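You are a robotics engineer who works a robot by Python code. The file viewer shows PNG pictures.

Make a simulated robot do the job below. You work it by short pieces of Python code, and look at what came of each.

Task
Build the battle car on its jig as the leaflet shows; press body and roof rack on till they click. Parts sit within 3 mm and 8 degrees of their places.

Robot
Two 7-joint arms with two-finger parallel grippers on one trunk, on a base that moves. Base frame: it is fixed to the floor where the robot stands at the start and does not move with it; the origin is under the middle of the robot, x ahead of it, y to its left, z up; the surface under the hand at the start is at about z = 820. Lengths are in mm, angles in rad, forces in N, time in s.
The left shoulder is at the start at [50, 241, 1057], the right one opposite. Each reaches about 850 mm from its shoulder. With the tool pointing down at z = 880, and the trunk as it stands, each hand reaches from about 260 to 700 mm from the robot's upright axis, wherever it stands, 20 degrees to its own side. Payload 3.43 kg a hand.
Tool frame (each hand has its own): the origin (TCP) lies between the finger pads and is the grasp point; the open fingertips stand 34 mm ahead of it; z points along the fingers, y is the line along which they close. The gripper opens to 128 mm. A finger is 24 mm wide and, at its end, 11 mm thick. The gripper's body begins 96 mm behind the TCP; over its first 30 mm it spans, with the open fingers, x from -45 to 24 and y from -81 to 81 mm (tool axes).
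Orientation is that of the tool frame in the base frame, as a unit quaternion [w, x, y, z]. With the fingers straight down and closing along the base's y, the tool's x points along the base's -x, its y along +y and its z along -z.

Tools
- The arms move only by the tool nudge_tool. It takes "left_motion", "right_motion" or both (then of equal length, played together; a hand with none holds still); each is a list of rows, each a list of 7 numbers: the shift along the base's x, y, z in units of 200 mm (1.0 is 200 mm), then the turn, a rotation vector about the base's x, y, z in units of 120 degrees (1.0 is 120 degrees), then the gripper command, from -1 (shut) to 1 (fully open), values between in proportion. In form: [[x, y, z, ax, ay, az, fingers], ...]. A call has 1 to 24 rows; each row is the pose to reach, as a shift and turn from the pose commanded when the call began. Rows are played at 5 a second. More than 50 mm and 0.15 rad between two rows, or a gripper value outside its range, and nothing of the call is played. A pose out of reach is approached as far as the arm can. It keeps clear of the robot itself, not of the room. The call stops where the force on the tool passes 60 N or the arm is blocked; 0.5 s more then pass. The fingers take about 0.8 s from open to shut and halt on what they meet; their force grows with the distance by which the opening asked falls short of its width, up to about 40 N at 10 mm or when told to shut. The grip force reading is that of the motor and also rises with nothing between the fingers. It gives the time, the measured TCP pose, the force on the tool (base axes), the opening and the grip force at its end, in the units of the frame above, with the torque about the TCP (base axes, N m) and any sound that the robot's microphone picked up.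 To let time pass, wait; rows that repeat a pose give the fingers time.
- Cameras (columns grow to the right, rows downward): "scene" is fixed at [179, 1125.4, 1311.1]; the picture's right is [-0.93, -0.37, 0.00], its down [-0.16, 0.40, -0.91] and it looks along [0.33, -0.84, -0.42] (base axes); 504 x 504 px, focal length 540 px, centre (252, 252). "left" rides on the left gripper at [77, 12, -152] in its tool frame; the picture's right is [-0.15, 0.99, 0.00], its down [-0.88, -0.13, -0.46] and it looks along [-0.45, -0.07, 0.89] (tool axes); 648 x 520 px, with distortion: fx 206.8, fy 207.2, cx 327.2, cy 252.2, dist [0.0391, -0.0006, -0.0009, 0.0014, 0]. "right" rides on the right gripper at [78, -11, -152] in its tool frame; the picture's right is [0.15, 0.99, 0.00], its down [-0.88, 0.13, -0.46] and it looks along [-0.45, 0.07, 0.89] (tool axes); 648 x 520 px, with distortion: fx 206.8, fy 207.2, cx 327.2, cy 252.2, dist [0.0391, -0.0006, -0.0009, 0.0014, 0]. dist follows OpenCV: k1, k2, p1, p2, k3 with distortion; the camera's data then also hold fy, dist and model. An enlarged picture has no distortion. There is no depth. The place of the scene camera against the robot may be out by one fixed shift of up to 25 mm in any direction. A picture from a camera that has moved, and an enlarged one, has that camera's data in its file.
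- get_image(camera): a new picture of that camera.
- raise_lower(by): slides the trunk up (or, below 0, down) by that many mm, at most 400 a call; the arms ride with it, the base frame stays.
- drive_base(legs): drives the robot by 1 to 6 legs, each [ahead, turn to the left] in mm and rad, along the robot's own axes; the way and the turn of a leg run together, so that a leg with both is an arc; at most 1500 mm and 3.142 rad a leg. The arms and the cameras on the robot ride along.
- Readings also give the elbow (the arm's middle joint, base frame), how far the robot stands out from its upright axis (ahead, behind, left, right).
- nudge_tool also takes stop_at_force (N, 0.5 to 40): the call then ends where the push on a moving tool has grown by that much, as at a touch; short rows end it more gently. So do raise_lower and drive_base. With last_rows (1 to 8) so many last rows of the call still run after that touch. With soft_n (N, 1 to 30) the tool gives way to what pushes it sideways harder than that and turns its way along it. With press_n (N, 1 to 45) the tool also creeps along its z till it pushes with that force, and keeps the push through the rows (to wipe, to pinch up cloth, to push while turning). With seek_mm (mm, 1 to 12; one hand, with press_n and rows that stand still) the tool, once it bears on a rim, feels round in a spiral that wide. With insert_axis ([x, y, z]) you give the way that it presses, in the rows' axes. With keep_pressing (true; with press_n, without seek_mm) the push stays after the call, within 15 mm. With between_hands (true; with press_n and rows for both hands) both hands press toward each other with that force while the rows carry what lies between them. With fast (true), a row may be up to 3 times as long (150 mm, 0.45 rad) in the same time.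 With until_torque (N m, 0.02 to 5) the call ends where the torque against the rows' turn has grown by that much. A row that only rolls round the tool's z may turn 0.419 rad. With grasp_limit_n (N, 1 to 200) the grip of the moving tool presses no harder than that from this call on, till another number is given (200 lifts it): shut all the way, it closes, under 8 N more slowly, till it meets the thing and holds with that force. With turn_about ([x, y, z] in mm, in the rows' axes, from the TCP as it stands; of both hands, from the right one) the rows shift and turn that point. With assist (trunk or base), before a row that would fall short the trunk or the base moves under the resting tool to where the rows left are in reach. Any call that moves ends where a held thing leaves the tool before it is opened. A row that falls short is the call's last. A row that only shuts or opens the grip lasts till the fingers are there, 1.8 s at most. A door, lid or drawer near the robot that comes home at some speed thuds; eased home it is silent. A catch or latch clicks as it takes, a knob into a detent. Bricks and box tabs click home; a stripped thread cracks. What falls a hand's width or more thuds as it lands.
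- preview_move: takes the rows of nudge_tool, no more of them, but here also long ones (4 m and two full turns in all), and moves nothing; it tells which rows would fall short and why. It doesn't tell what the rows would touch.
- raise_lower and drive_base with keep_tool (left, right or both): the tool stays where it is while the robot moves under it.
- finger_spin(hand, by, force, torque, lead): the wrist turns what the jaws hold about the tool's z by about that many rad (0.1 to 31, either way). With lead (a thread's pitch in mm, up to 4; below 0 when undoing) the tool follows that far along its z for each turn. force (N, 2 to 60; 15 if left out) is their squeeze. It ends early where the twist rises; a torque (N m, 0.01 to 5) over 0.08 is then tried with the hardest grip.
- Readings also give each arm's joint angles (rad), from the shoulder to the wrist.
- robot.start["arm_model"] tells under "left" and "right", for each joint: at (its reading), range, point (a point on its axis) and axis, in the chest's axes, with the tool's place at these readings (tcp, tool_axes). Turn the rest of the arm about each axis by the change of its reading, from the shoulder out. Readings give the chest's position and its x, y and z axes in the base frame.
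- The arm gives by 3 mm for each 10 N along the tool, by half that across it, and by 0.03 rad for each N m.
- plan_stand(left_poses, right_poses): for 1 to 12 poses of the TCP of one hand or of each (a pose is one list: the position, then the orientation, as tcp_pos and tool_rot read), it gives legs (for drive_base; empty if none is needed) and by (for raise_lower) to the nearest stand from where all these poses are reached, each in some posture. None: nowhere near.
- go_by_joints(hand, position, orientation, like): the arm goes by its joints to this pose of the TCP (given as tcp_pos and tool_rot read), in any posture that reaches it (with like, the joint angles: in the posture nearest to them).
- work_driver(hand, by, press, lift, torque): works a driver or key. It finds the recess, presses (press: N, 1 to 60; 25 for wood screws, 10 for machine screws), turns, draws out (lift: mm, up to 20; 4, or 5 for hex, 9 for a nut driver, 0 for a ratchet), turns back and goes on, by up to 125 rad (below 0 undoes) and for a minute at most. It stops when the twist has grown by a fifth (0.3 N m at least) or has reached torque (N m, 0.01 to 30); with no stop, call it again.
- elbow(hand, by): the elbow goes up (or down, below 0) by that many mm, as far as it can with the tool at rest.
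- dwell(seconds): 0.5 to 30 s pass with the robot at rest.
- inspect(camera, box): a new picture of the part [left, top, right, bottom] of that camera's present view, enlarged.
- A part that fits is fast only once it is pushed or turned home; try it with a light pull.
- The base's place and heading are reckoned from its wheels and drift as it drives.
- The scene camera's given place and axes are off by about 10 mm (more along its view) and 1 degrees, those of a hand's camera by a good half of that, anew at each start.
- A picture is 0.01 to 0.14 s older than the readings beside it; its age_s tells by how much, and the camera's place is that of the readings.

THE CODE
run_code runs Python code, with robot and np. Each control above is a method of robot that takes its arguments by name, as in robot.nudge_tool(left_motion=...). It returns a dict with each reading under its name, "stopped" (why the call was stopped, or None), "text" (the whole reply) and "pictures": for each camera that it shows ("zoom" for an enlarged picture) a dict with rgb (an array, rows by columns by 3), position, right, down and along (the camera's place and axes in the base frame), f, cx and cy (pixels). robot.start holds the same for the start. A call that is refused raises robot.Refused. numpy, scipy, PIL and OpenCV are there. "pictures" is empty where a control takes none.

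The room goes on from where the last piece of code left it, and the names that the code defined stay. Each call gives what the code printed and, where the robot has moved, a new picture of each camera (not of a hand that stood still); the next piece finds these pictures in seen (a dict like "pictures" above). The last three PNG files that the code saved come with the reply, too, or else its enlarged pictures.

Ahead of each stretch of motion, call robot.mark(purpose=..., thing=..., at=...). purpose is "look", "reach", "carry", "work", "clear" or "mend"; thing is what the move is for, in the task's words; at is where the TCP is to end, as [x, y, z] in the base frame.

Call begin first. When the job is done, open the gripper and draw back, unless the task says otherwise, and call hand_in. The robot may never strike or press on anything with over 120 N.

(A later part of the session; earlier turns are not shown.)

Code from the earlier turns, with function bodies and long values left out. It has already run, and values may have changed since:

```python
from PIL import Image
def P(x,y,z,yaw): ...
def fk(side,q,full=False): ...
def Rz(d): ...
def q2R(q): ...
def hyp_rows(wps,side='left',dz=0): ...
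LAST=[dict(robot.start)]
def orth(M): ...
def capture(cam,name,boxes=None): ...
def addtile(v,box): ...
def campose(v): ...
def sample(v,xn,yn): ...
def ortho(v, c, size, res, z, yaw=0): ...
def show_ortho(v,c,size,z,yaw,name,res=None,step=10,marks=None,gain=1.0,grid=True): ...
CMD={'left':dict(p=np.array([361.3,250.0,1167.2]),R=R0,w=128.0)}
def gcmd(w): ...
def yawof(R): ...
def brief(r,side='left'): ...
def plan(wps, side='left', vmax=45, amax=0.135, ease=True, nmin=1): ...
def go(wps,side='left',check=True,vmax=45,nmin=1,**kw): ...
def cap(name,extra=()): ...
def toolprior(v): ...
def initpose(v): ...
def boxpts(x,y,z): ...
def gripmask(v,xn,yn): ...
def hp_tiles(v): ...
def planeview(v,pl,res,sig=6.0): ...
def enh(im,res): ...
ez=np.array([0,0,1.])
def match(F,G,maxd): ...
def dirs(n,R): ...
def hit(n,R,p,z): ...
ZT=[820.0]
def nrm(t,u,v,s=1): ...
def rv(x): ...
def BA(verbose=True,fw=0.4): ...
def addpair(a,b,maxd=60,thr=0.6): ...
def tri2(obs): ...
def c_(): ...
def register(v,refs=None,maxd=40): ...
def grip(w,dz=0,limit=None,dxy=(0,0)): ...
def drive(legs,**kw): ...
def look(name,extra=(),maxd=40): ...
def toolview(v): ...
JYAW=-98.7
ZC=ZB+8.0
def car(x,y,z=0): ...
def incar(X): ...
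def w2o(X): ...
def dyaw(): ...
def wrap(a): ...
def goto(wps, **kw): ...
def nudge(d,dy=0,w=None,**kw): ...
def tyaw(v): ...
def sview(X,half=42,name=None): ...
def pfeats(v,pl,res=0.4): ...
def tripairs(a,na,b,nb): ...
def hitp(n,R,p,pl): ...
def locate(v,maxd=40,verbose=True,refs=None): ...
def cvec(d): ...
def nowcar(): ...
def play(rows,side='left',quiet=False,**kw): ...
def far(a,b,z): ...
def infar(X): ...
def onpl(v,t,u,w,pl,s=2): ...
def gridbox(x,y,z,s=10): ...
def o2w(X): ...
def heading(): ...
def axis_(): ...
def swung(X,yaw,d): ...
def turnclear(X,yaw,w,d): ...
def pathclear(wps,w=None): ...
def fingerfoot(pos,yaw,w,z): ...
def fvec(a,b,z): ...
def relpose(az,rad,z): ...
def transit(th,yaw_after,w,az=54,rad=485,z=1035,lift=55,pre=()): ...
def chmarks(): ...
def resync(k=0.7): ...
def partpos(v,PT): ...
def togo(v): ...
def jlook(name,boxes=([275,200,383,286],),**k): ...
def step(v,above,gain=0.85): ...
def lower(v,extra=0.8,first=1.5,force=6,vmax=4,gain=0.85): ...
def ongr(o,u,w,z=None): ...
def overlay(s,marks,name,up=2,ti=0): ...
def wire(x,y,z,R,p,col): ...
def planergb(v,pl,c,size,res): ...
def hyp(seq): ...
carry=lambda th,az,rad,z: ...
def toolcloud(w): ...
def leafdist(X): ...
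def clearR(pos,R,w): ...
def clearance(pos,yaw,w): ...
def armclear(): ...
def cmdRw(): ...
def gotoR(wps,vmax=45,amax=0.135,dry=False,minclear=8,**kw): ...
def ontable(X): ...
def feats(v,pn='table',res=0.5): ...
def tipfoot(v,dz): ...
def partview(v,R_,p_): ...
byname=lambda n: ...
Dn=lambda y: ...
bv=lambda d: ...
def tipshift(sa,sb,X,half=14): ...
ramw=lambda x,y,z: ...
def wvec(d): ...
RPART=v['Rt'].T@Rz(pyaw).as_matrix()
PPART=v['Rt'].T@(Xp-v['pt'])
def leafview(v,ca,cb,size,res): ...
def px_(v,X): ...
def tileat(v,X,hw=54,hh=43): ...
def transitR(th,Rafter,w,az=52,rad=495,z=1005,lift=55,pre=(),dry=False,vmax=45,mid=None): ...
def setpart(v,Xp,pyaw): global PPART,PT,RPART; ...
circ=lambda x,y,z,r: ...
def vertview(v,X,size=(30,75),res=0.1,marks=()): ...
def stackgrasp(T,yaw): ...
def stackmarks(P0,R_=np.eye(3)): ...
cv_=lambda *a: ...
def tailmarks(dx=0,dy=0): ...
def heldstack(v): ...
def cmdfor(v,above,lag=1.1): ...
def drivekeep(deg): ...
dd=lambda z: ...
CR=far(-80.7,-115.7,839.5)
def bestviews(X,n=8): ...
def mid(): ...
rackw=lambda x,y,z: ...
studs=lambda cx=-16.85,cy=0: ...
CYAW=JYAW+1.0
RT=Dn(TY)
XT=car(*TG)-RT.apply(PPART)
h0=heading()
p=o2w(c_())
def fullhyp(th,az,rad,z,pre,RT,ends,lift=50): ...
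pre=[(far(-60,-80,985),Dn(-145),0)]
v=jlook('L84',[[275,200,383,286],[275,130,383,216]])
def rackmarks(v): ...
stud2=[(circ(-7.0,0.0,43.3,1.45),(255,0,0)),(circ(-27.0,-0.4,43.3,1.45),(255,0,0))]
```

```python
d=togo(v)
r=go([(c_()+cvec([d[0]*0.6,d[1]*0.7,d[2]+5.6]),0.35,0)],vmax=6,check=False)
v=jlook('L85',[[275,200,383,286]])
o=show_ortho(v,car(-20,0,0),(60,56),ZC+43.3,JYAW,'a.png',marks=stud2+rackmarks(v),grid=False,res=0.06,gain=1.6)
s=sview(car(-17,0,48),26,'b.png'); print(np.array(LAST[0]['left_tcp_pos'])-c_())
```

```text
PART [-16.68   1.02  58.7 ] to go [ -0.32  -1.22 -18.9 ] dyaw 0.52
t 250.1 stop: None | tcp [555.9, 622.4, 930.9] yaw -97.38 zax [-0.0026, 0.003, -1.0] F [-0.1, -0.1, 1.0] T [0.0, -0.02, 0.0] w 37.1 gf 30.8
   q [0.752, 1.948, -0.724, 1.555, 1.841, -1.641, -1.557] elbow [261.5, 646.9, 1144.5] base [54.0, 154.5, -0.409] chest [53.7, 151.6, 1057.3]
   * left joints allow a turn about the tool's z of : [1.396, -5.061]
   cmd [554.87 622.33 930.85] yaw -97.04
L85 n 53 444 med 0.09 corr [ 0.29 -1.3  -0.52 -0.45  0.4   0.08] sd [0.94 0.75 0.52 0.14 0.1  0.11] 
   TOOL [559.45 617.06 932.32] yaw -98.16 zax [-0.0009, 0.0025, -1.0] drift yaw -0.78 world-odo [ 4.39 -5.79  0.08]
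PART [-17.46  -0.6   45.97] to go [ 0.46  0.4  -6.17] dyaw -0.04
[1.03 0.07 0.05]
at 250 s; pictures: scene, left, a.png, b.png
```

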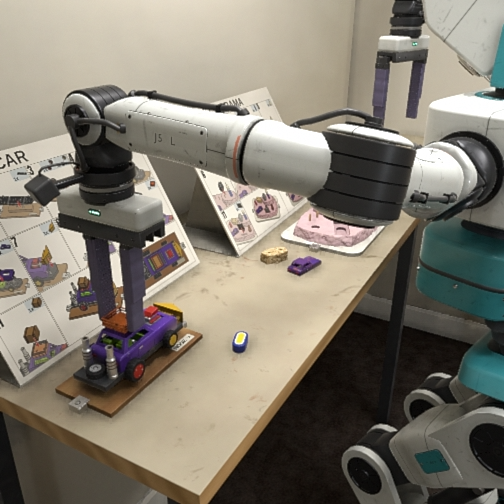

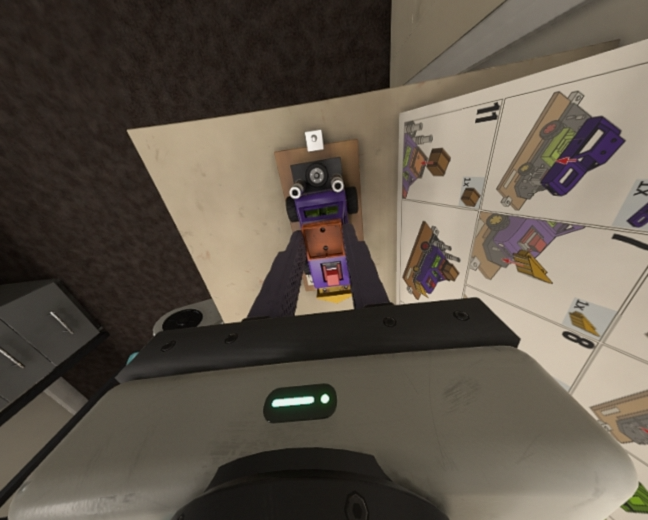

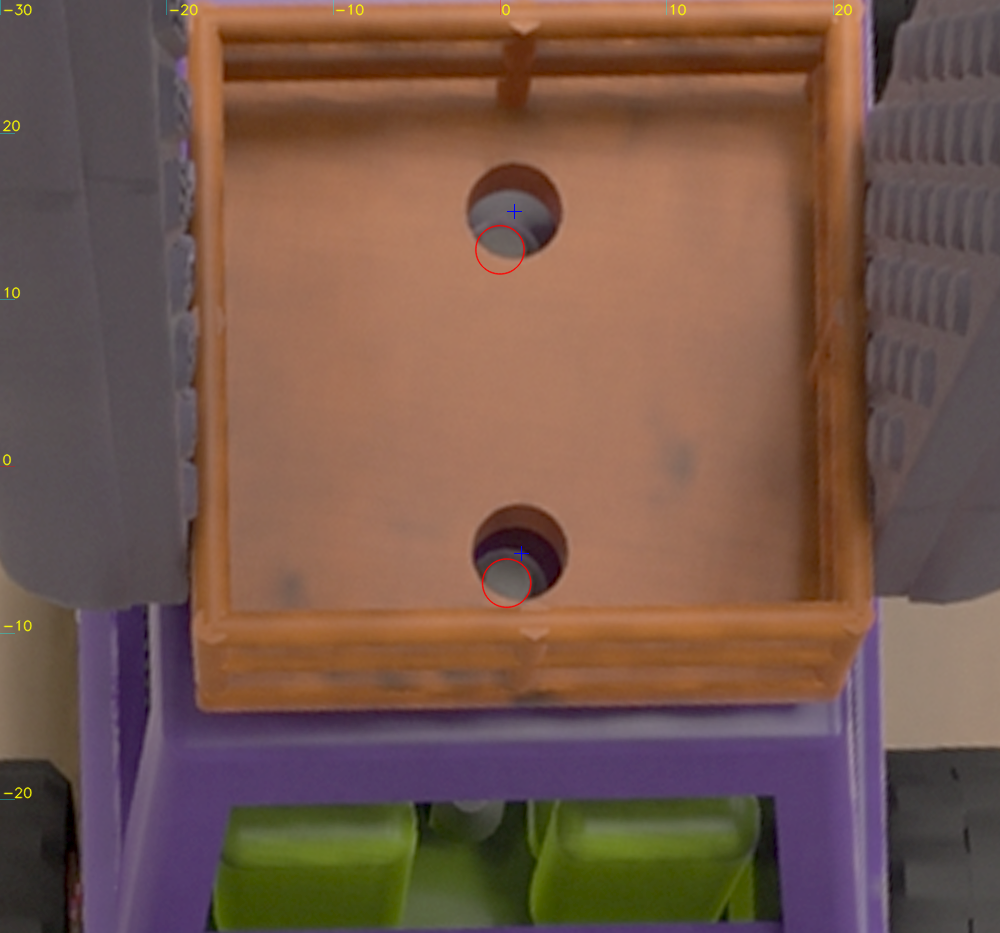

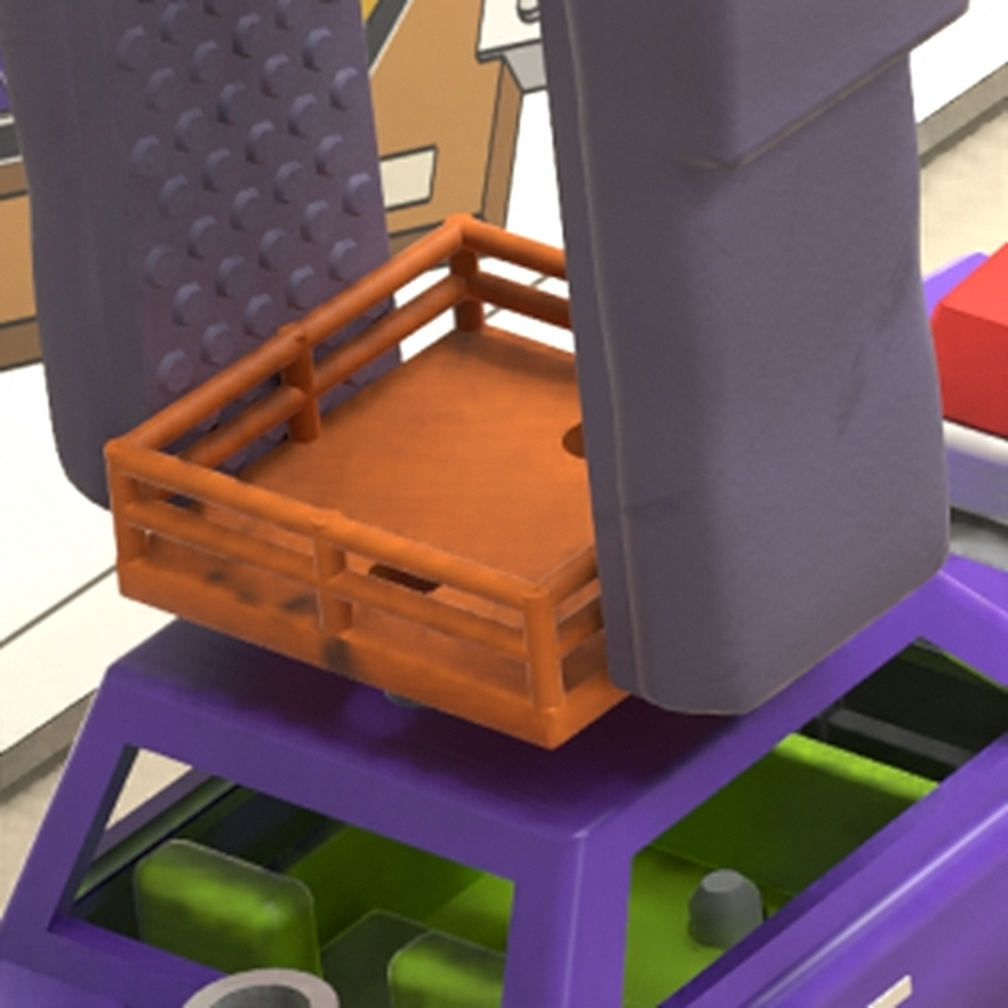

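```python
r=lower(v,extra=-0.3,first=1.0,force=5,gain=0.55)
v=jlook('L86',[[275,200,383,286]])
o=show_ortho(v,car(-20,0,0),(60,56),ZC+43.3,JYAW,'a.png',marks=stud2+rackmarks(v),grid=False,res=0.07,gain=1.6)
s_pre=sview(car(-17,0,48),26,'b.png'); print(np.array(LAST[0]['left_tcp_pos'])-c_())
```

```text
PART [-17.46  -0.6   45.97] to go [ 0.46  0.4  -6.17] dyaw -0.04
t 250.9 stop: None | tcp [555.5, 621.5, 927.9] yaw -97.38 zax [0.0002, 0.0028, -1.0] F [1.2, 0.4, 2.2] T [0.0, -0.05, 0.03] w 37.1 gf 31.1
   q [0.757, 1.951, -0.744, 1.566, 1.843, -1.621, -1.553] elbow [257.9, 647.6, 1142.3] base [54.0, 154.5, -0.409] chest [53.6, 151.5, 1057.3]
   * left joints allow a turn about the tool's z of : [1.396, -5.061]
   cmd [555.05 622.05 924.98] yaw -97.04
L86 n 62 452 med 0.08 corr [ 0.08 -0.65 -0.19 -0.06  0.05  0.08] sd [0.94 0.72 0.49 0.13 0.09 0.1 ] 
   TOOL [558.98 616.48 927.63] yaw -98.16 zax [0.001, 0.0025, -1.0] drift yaw -0.79 world-odo [ 4.32 -5.73  0.08]
PART [-16.83  -0.9   41.28] to go [-0.17  0.7  -1.48] dyaw -0.04
[ 0.45 -0.55  2.92]
at 251 s; pictures: scene, left, a.png, b.png
```

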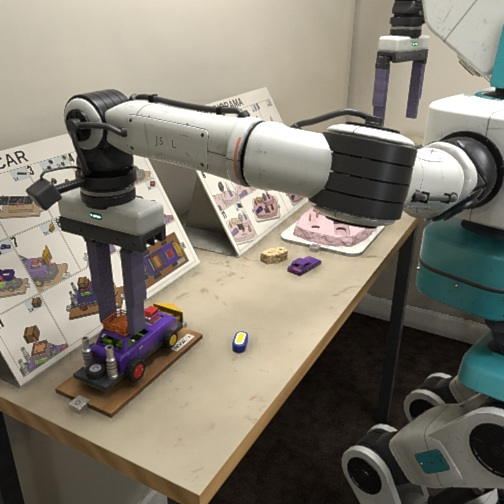

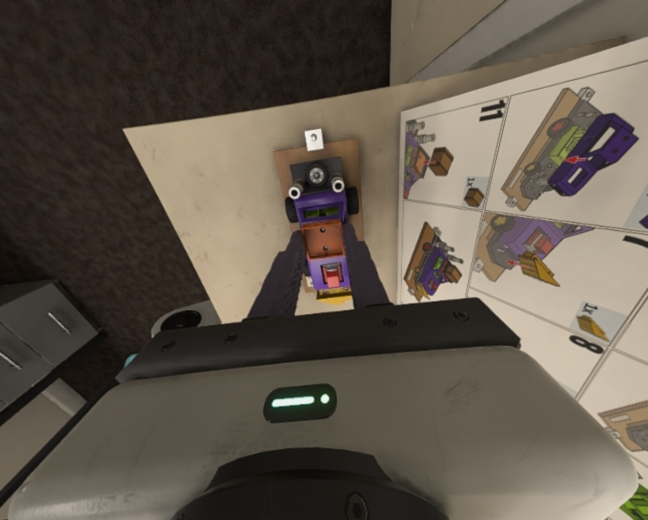

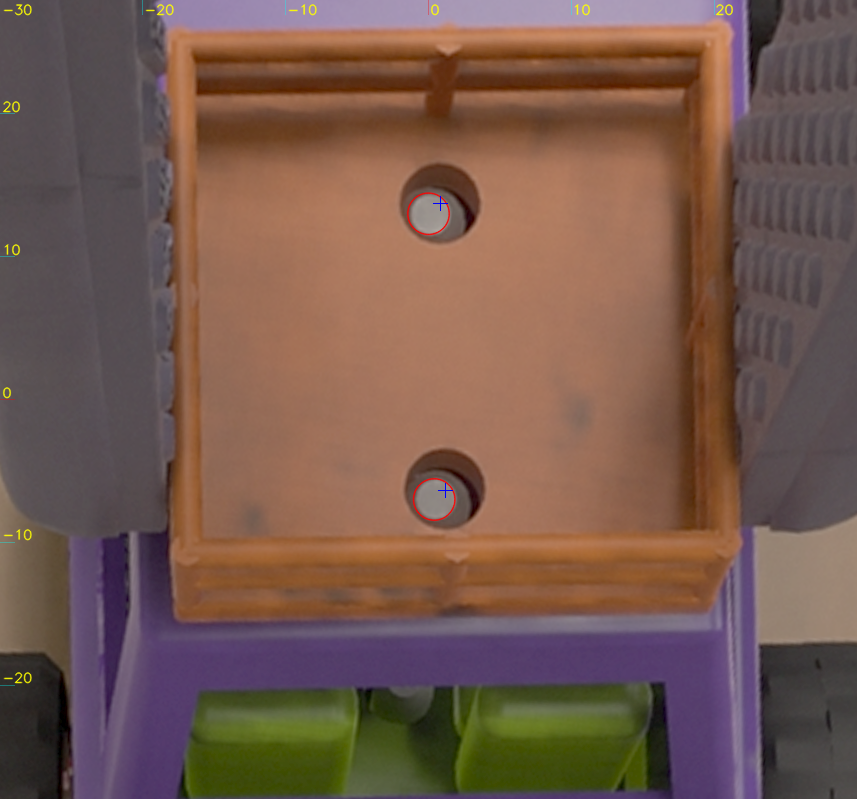

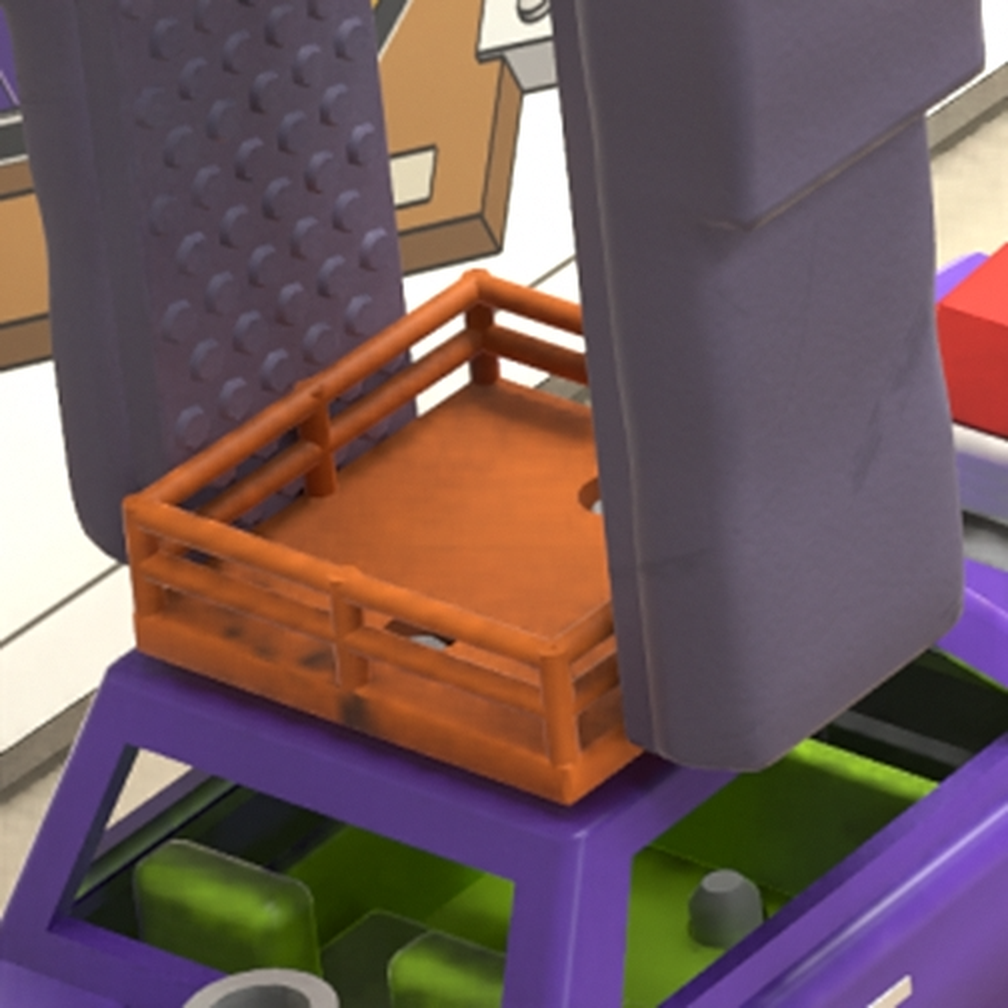

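```python
robot.mark(purpose='work',thing='roof rack',at=[float(a) for a in w2o(XT)])
row=list(cvec([-0.1,0.65,0])/200)+[0,0,0,-1]
r=play([row]*5,press_n=20)
print(r.get('heard'))
v=jlook('L87',[[275,200,383,286]])
o=show_ortho(v,car(-20,0,0),(60,56),ZC+43.3,JYAW,'a.png',marks=stud2+rackmarks(v),grid=False,res=0.07,gain=1.6)
s_pr=sview(car(-17,0,48),26,'b.png'); s_w0=sview(car(-30,0,20),42)
```

```text
t 252.1 stop: None | tcp [557.5, 621.6, 926.3] yaw -97.29 zax [0.0028, -0.0002, -1.0] F [2.4, 0.6, 19.9] T [-0.11, 0.22, -0.04] w 37.1 gf 31.1
   q [0.759, 1.948, -0.75, 1.559, 1.841, -1.616, -1.557] elbow [258.9, 647.1, 1141.8] base [54.0, 154.5, -0.409] chest [52.8, 152.4, 1058.2]
   * left_mean force : [0.88, 0.77, 17.63]
   * right_mean force : [0.33, 0.24, -0.18]
   * left joints allow a turn about the tool's z of : [1.396, -5.061]
   * heard : snap
   cmd [555.71 622.06 924.98] yaw -97.04
snap
L87 n 54 430 med 0.08 corr [ 0.34 -0.64 -0.67 -0.76 -0.06 -0.23] sd [0.94 0.73 0.5  0.14 0.09 0.1 ] 
   TOOL [559.3  616.69 926.62] yaw -98.08 zax [0.0035, 0.0008, -1.0] drift yaw -0.82 world-odo [ 3.56 -5.8  -0.23]
PART [-17.03  -0.52  40.27] to go [ 0.03  0.32 -0.47] dyaw -0.12
at 252 s; pictures: scene, a.png, b.png
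```

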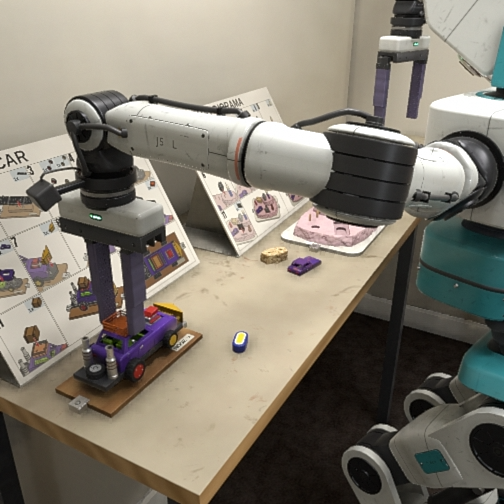

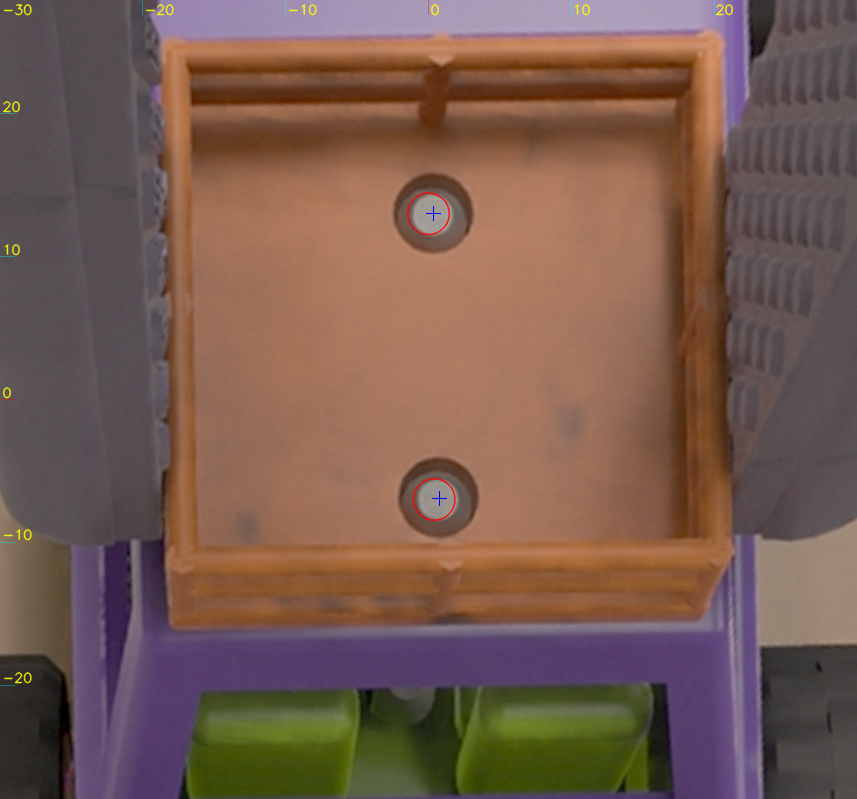

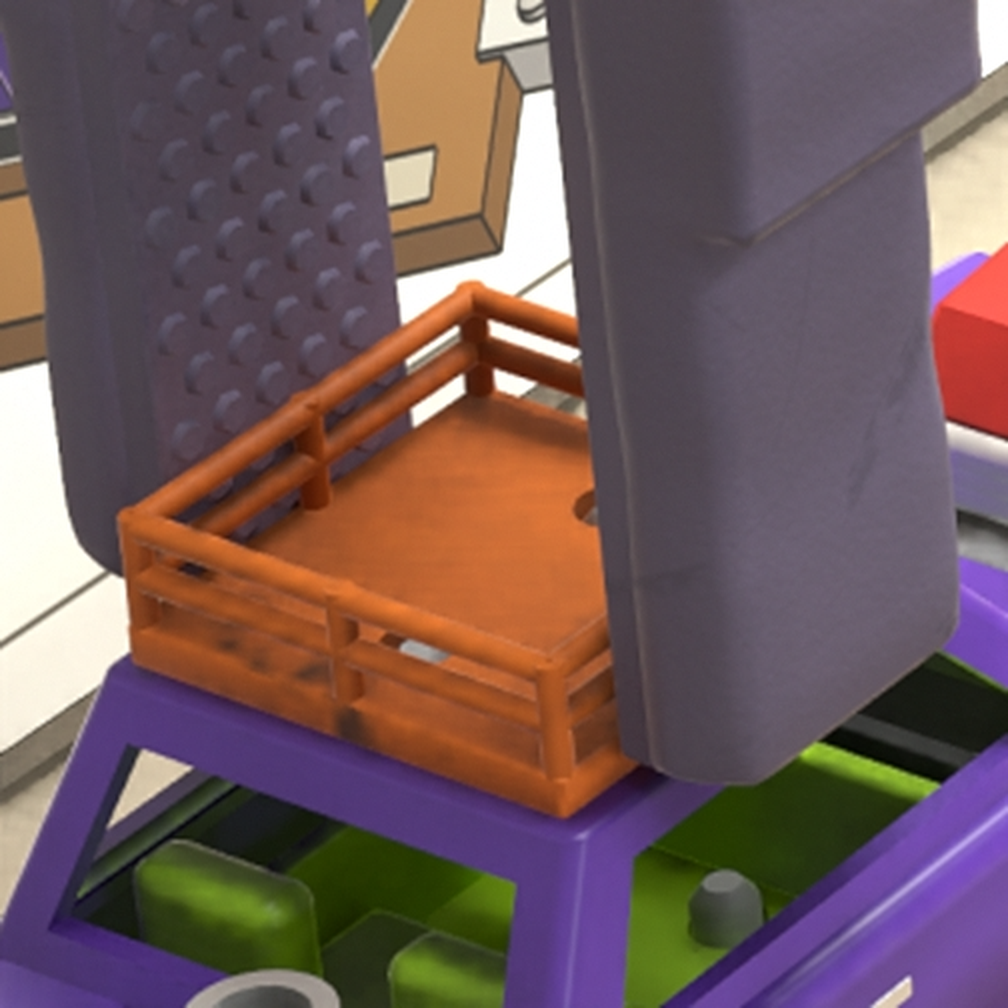

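```python
zr=lambda z:[0,0,z/200,0,0,0,-1]
r=play([zr(4),zr(8),zr(10.2),zr(11.2),zr(11.2)])
s_w1=sview(car(-30,0,20),42,'b.png')
for n,X in (('rack',car(-34.7,-18.7,50)),('roof corner',car(-38,-19,34)),('tail light',car(-56.5,-18,12)),('chassis corner',car(-86,-28,0)),('jig clamp',car(-112,0,-15))): print(n,tipshift(s_w0,s_w1,X))
```

```text
t 253.2 stop: None | tcp [557.7, 621.4, 926.7] yaw -97.38 zax [-0.0041, 0.0017, -1.0] F [-0.1, 0.0, -0.7] T [-0.01, 0.0, 0.01] w 37.1 gf 31.0
   q [0.756, 1.948, -0.74, 1.56, 1.841, -1.627, -1.555] elbow [259.7, 644.7, 1139.8] base [54.0, 154.5, -0.409] chest [54.4, 152.3, 1058.0]
   * left joints allow a turn about the tool's z of : [1.396, -5.061]
   cmd [555.71 622.06 936.18] yaw -97.04
rack (np.float64(0.57), 0.93)
roof corner (np.float64(0.45), 0.98)
tail light (np.float64(0.65), 1.0)
chassis corner (np.float64(0.58), 0.89)
Traceback (most recent call last):
  File "code140", line 4, in <module>
    for n,X in (('rack',car(-34.7,-18.7,50)),('roof corner',car(-38,-19,34)),('tail light',car(-56.5,-18,12)),('chassis corner',car(-86,-28,0)),('jig clamp',car(-112,0,-15))): print(n,tipshift(s_w0,s_w1,X))
                                                                                                                                                                                        ~~~~~~~~^^^^^^^^^^^^^
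  File "code78", line 5, in tipshift
    m=cv2.matchTemplate(cv2.resize(B,None,fx=4,fy=4),cv2.resize(A,None,fx=4,fy=4),cv2.TM_CCOEFF_NORMED); _,sc,_,loc=cv2.minMaxLoc(m)
                        ~~~~~~~~~~^^^^^^^^^^^^^^^^^^
cv2.error: OpenCV(4.12.0) /io/opencv/modules/imgproc/src/resize.cpp:4208: error: (-215:Assertion failed) !ssize.empty() in function 'resize'
at 253 s; pictures: scene, b.png
```

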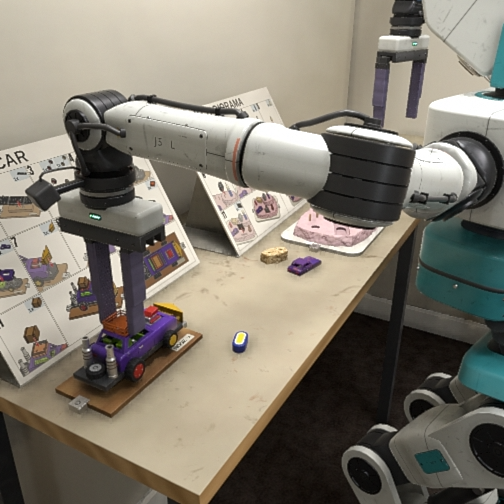

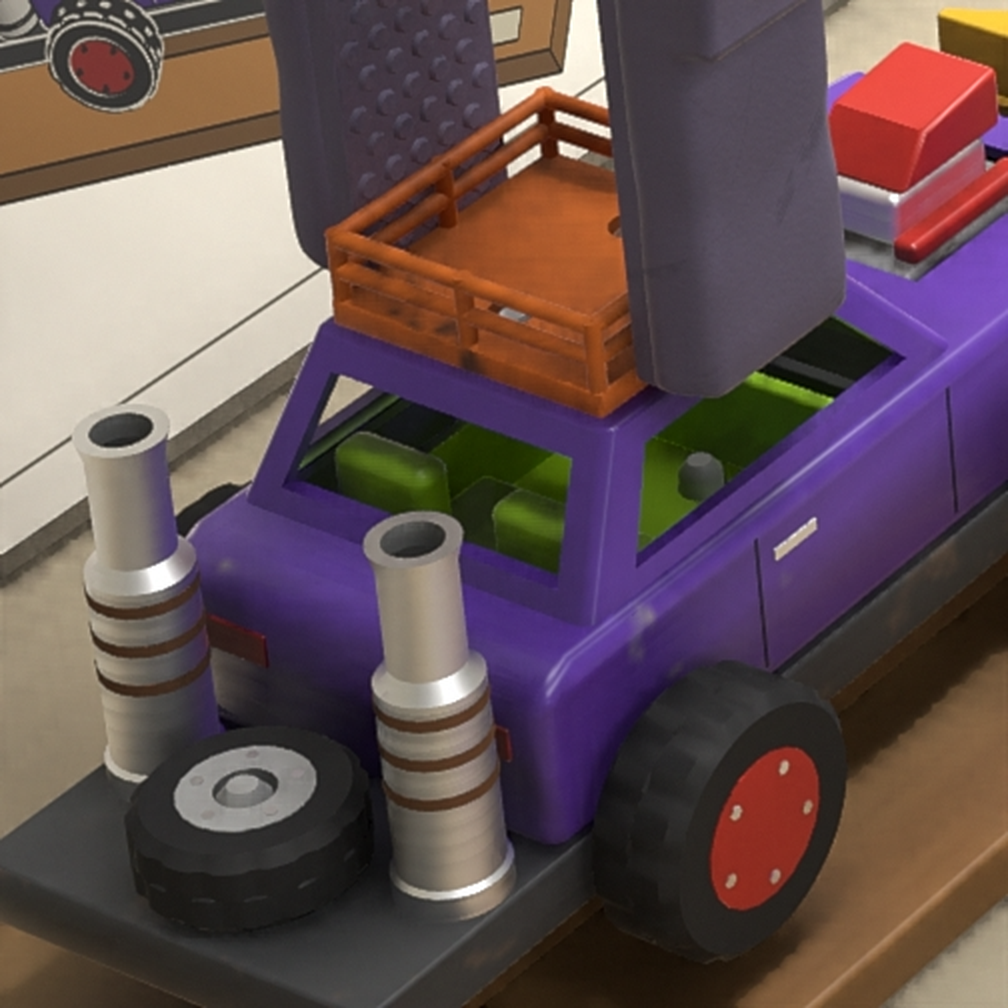

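```python
r=play([zr(-1.6),zr(-1.6)])
CMD['left']['p'][2]=LAST[0]['left_tcp_pos'][2]-0.8
s_w2=sview(car(-30,0,20),42)
for n,X in (('rack',car(-34.7,-18.7,50)),('roof corner',car(-38,-19,34)),('tail light',car(-56.5,-18,12))): print(n,tipshift(s_w0,s_w2,X))
c=bestviews(CR); print(c)
OC={n:show_ortho(byname(n),CR,(50,50),839.5,-80,None,grid=False,res=0.125,gain=1.1) for n in ('L79','L80','L81','L24','L9','L48')}
ims=[o['im'] for o in OC.values()]
Image.fromarray(np.vstack([np.hstack(ims[:3]),np.hstack(ims[3:])])).save('a.png')
```

```text
t 253.7 stop: None | tcp [557.7, 621.5, 926.6] yaw -97.38 zax [-0.0028, 0.0002, -1.0] F [-0.4, 0.9, -0.4] T [-0.07, -0.01, 0.01] w 37.1 gf 31.6
   q [0.756, 1.948, -0.742, 1.56, 1.841, -1.625, -1.555] elbow [259.7, 644.7, 1139.8] base [54.0, 154.5, -0.409] chest [54.3, 152.3, 1058.2]
   * left joints allow a turn about the tool's z of : [1.396, -5.061]
   cmd [555.71 622.06 934.58] yaw -97.04
rack (np.float64(0.51), 0.93)
roof corner (np.float64(0.45), 0.98)
tail light (np.float64(0.59), 1.0)
[(7.56, 'L81', 16), (6.73, 'L80', 14), (4.08, 'L19', 50), (3.81, 'L82', 16), (3.8, 'L79', 22), (3.72, 'L18', 48), (3.52, 'L48', 49), (3.52, 'L47', 49)]
at 254 s; pictures: scene, a.png
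```

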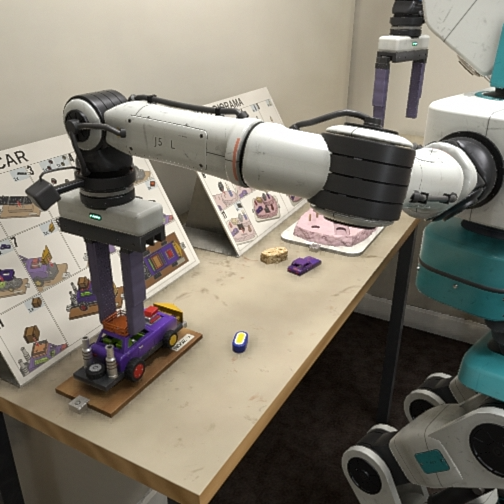

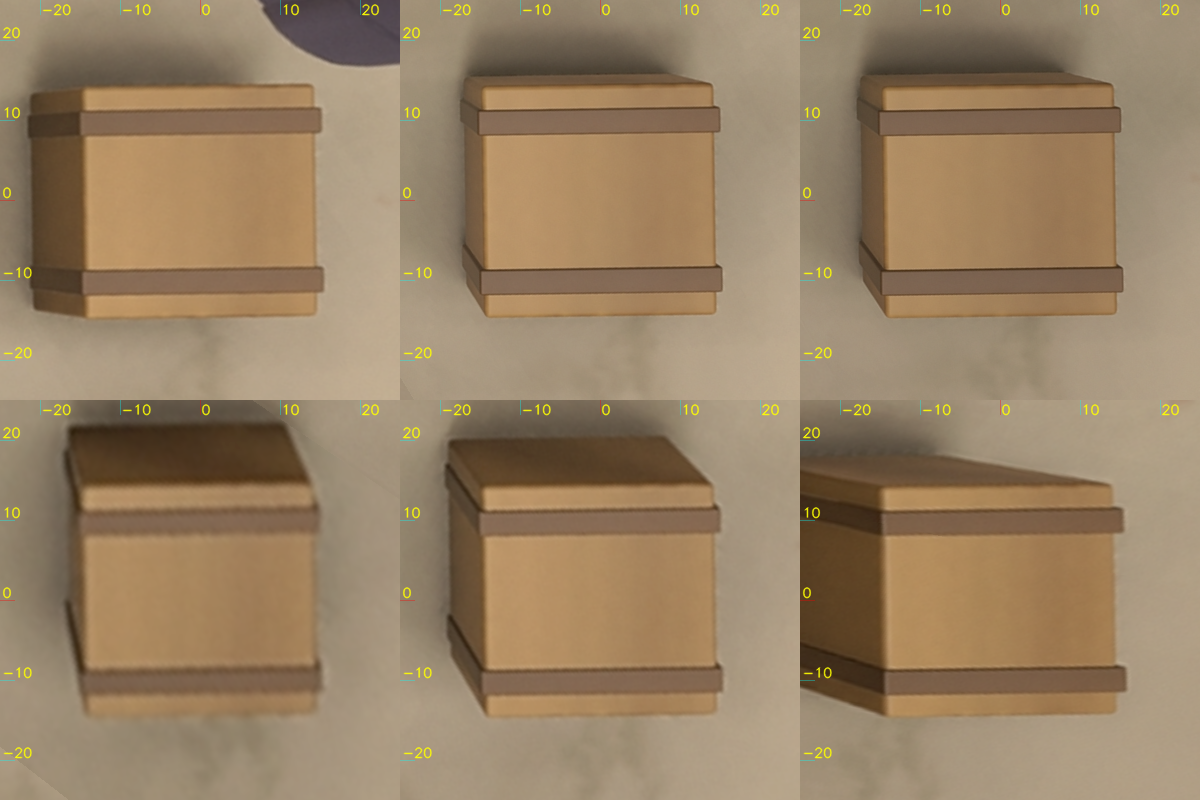

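```python
QY=-169.3; GC=np.r_[CR[:2],ZT[0]+35.6+11.0]
h0=heading(); p=o2w(c_())
for th in (-80,-85,-90,-95):
    print(th,fullhyp(th,42,470,995,[],Dn(QY),[GC+[6,3,55],GC+18*ez,GC,GC+[0,12,0]]))
_=transitR(-91,Dn(QY),42,az=42,rad=470,z=995,lift=45,dry=True)
XC=car(-17,-0.4,40.1+3.2+11+35.6); print(clearR(XC,Dn(CYAW+90),42),hyp([(h0,XC+[0,0,40],Dn(CYAW+45)),(h0,XC,Dn(CYAW+90))]))
```

```text
-80 every row is in reach
-85 every row is in reach
-90 every row is in reach
-95 every row is in reach
turn clear 49.310595505065024 carry [-571.43    9.2   995.  ] [306.37 -12.44 146.  ] after [-56.93 -50.03 995.  ] [820.56 -74.36 146.  ]
10 rows, clear (leaflet, wall) [ 98.26 224.77] every row is in reach
(np.float64(109.42926359629878), np.float64(242.07312442851833)) every row is in reach
at 254 s; pictures: scene
```

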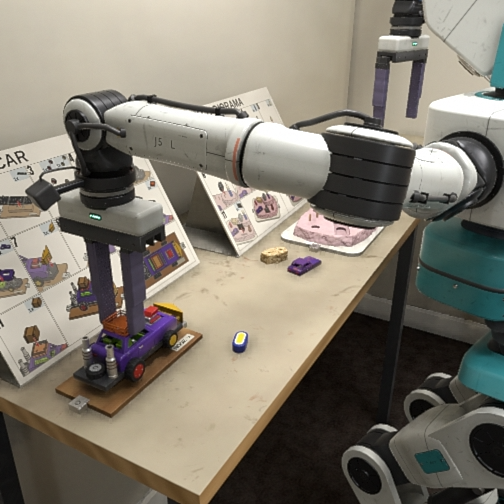

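```python
robot.mark(purpose='clear',thing='roof rack',at=[float(a) for a in c_()+[0,0,45]])
r=play([zr(-1.2),[0,0,-1.2/200,0,0,0,gcmd(48)]]); HELD=[]
v=look('L88',[[275,200,383,286],[275,130,383,216]],8)
o=show_ortho(v,car(-20,0,0),(70,56),ZC+43.3,JYAW,'a.png',marks=stud2,grid=False,res=0.08,gain=1.4)
s_w3=sview(car(-30,0,20),42)
for n,X in (('rack',car(-34.7,-18.7,50)),('roof corner',car(-38,-19,34)),('tail light',car(-56.5,-18,12))): print(n,tipshift(s_w0,s_w3,X))
```

```text
t 254.6 stop: None | tcp [555.5, 622.3, 925.3] yaw -97.38 zax [-0.0028, 0.0002, -1.0] F [-0.1, -0.2, -0.6] T [0.04, -0.03, -0.05] w 48.4 gf 0.1
   q [0.759, 1.948, -0.75, 1.562, 1.843, -1.618, -1.555] elbow [255.9, 645.3, 1142.0] base [54.0, 154.5, -0.409] chest [54.3, 152.2, 1058.2]
   * left joints allow a turn about the tool's z of : [1.396, -5.061]
   cmd [555.71 622.06 924.6 ] yaw -97.04
L88 n 0 399 med 0.07 corr [ 0.3  -0.06  0.89  0.93 -0.36 -0.03] sd [1.02 1.15 1.17 0.13 0.19 0.19] 
   TOOL [559.45 616.41 925.03] yaw -98.12 zax [-0.002, -0.0006, -1.0] drift yaw -0.77 world-odo [ 4.5  -6.15 -0.03]
rack (np.float64(0.06), 0.85)
roof corner (np.float64(0.06), 0.99)
tail light (np.float64(0.07), 0.99)
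at 255 s; pictures: scene, left, a.png
```

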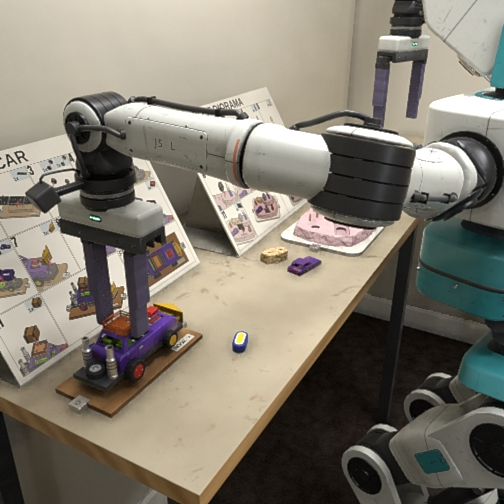

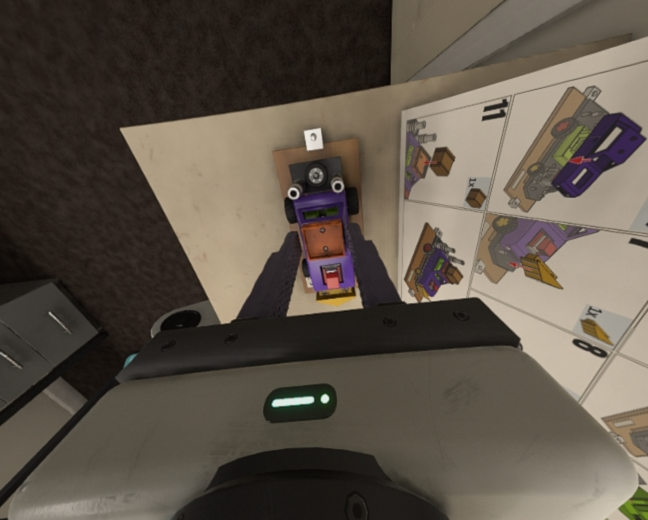

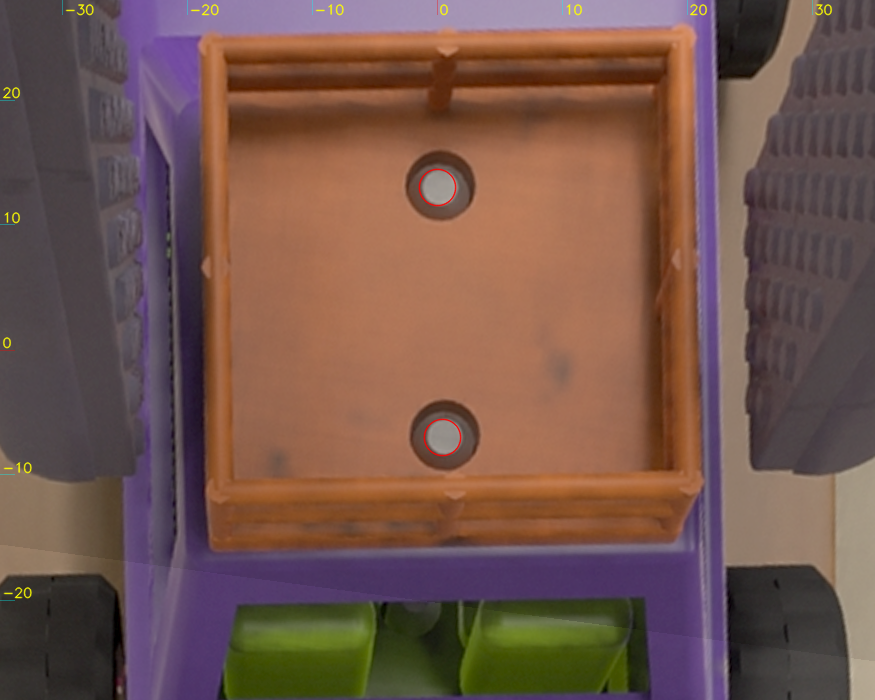

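```python
hF,hB=o['W'](440.5,186),o['W'](445,435.5); RC=incar((hF+hB)/2); CYAW=np.degrees(np.arctan2(*(hF-hB)[[1,0]])); print(RC,CYAW)
def mid():
    sview(car(-20,0,25),40,'b.png')
    robot.mark(purpose='reach',thing='wooden crate',at=[float(a) for a in w2o(GC)])
r=transitR(-91,Dn(QY),42,az=42,rad=470,z=1000,lift=40,mid=mid)
v=look('L89',[],40); resync(); tileat(v,CR)
cratew=lambda x,y,z:np.r_[CR[:2],ZT[0]]+Rz(QY).apply([x,y,z])
cm=[(np.array([cratew(a*14.5,b*14.5,20.2) for a,b in((1,1),(1,-1),(-1,-1),(-1,1),(1,1))]),(255,0,0))]
o=show_ortho(v,CR,(140,110),839.5,QY,'a.png',marks=cm+fingerfoot(GC,QY,42,830),grid=False,res=0.15,gain=1.1)
```

```text
[-16.9   -0.46  43.3 ] -97.66672121924869
turn clear 48.16892325642404 carry [-571.12   10.48 1000.  ] [306.69 -11.16 151.  ] after [ -56.24  -48.56 1000.  ] [821.26 -72.9  151.  ]
10 rows, clear (leaflet, wall) [ 91.81 223.77] every row is in reach
t 257.2 stop: None | tcp [499.5, 303.8, 1000.1] yaw -102.02 zax [-0.0025, 0.0031, -1.0] F [-0.2, 1.0, -0.6] T [-0.03, 0.02, -0.02] w 42.2 gf 0.1
   q [-0.131, 2.272, 0.401, 2.03, 2.288, -1.449, -0.768] elbow [327.1, 547.9, 1257.7] base [54.0, 154.5, -0.409] chest [53.5, 152.1, 1058.9]
   * left joints allow a turn about the tool's z of : [2.443, -4.014]
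   cmd [ 499.51  302.82 1000.  ] yaw -101.61
t 260.6 stop: None | tcp [351.1, -213.2, 999.9] yaw -171.62 zax [0.0016, 0.0061, -1.0] F [-0.1, 0.0, 0.2] T [0.03, 0.02, 0.02] w 42.2 gf 0.1
   q [-0.136, 2.276, 0.405, 2.023, 2.292, -1.45, -0.77] elbow [520.7, 30.0, 1263.6] base [56.7, 151.8, -1.622] chest [53.6, 152.0, 1058.9]
   cmd by odometry [ 350.1 -213.7 1000. ] -171.24623701682634 heading -92.94623701682636
L89 n 541 0 med 0.21 corr [ -0.17  -0.65 -15.14  -5.83  -0.02  -0.06] sd [0.25 0.52 0.11 0.1  0.09 0.05] 
   TOOL [ 338.67 -216.47 1000.01] yaw -173.19 zax [0.0018, 0.0058, -1.0] drift yaw -1.64 world-odo [-12.61  -3.34  -0.06]
at 261 s; pictures: scene, right, left, b.png, a.png
```

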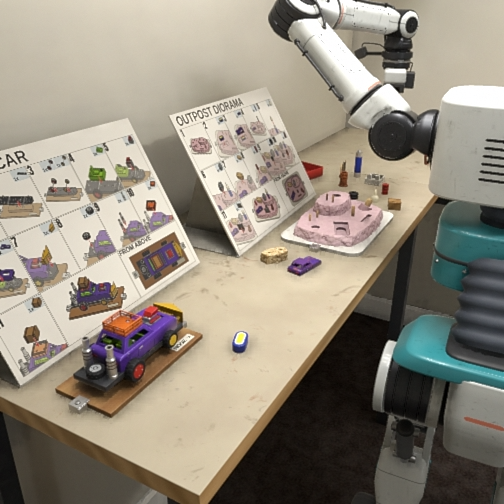

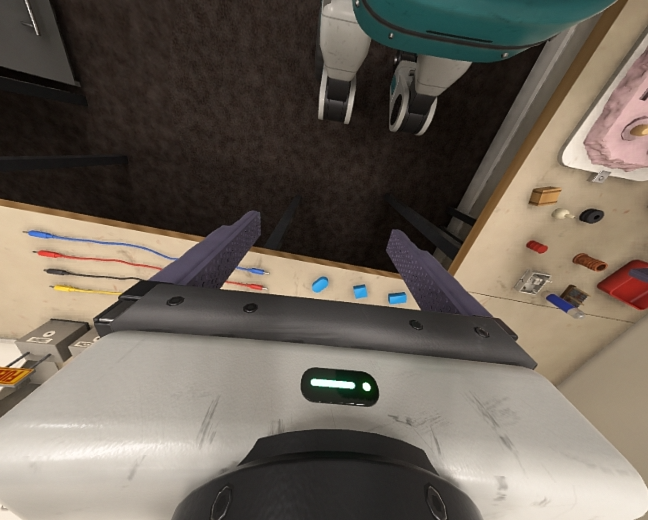

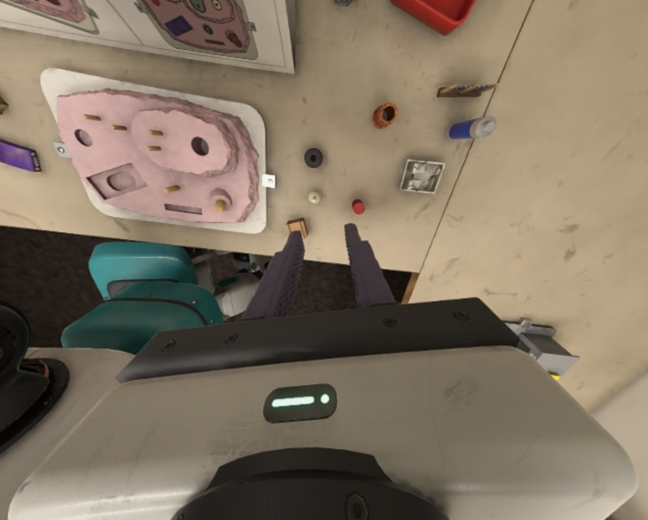

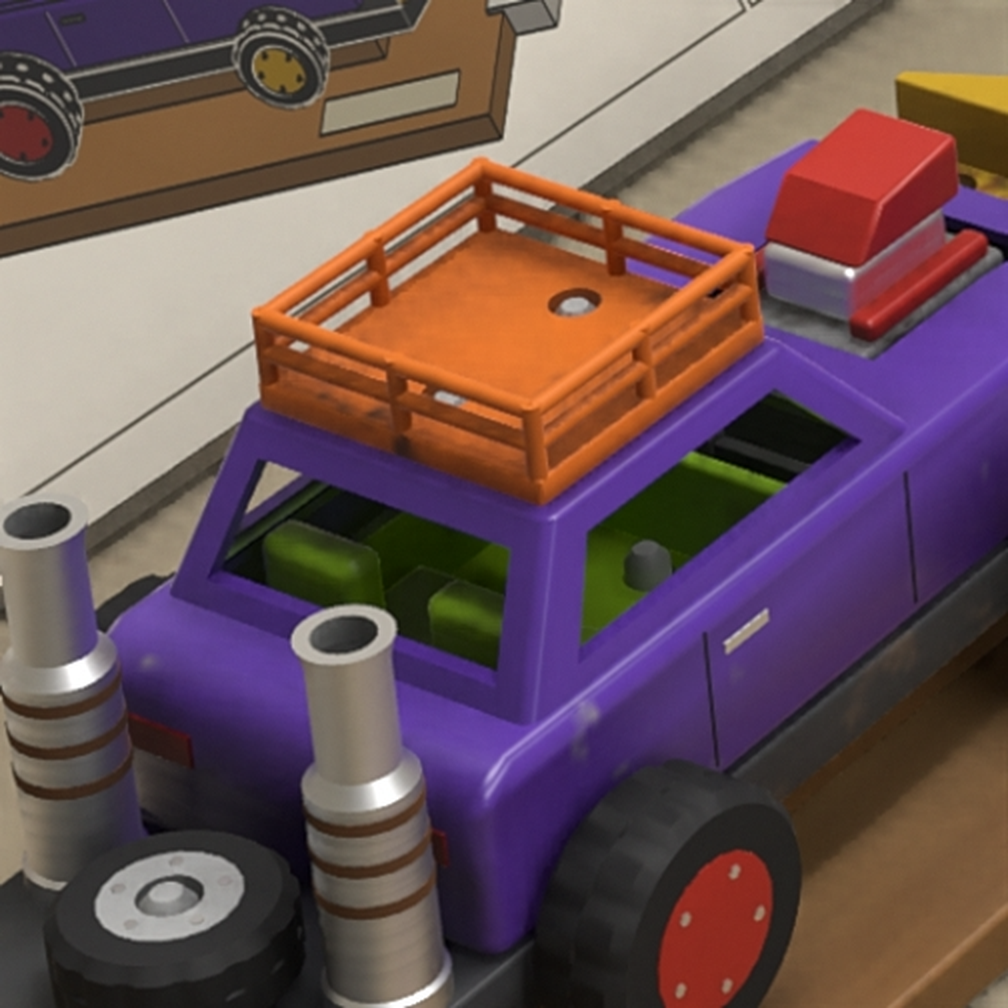

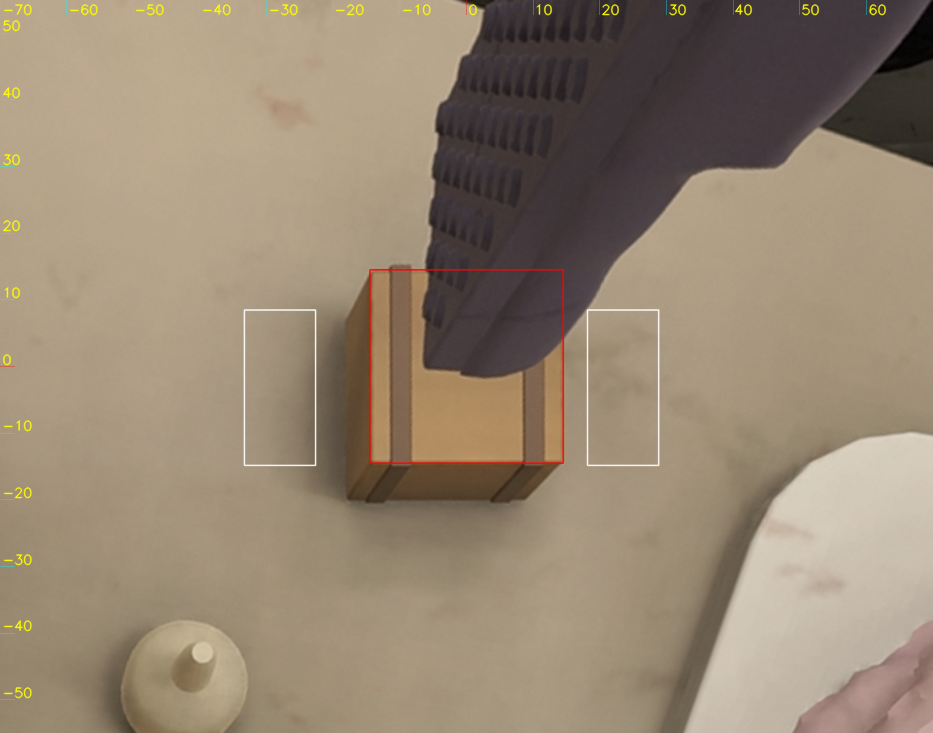

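```python
r=gotoR([(GC+[3,-3,55],Dn(QY),42),(GC+19*ez,Dn(QY),42)],vmax=40)
v=look('L90',[[275,200,383,286]],8)
o=show_ortho(v,CR,(90,70),839.5,QY,'a.png',marks=cm+fingerfoot(v['pt'],tyaw(v),v['w'],839.5),grid=False,res=0.1,gain=1.1)
print(Rz(-QY).apply(GC-v['pt']),GC-v['pt'],np.array(LAST[0]['left_tcp_pos'])-c_())
```

```text
5 rows, clear (leaflet, wall) [172.43 269.15] every row is in reach
t 262.0 stop: None | tcp [310.6, -163.7, 884.0] yaw -168.18 zax [0.0016, 0.0042, -1.0] F [-0.4, -0.3, -0.1] T [-0.01, 0.03, 0.02] w 42.2 gf 0.1
   q [-0.264, 2.285, 0.316, 2.388, 2.068, -1.079, -0.412] elbow [517.7, 5.7, 1254.2] base [56.7, 151.8, -1.623] chest [53.5, 151.9, 1058.9]
   * left joints allow a turn about the tool's z of : [2.618, -3.491]
   cmd [ 309.56 -165.03  884.92] yaw -167.66
L90 n 271 0 med 0.17 corr [-1.25  0.04  1.97  0.62  0.63  0.16] sd [0.29 1.02 0.19 0.09 0.09 0.07] 
   TOOL [ 299.41 -165.42  884.42] yaw -169.67 zax [0.0008, 0.0026, -1.0] drift yaw -1.53 world-odo [-10.56  -1.54   0.16]
[  1.38   1.55 -18.5 ] [ -1.06  -1.78 -18.5 ] [ 1.04  1.33 -0.92]
at 262 s; pictures: scene, left, a.png
```

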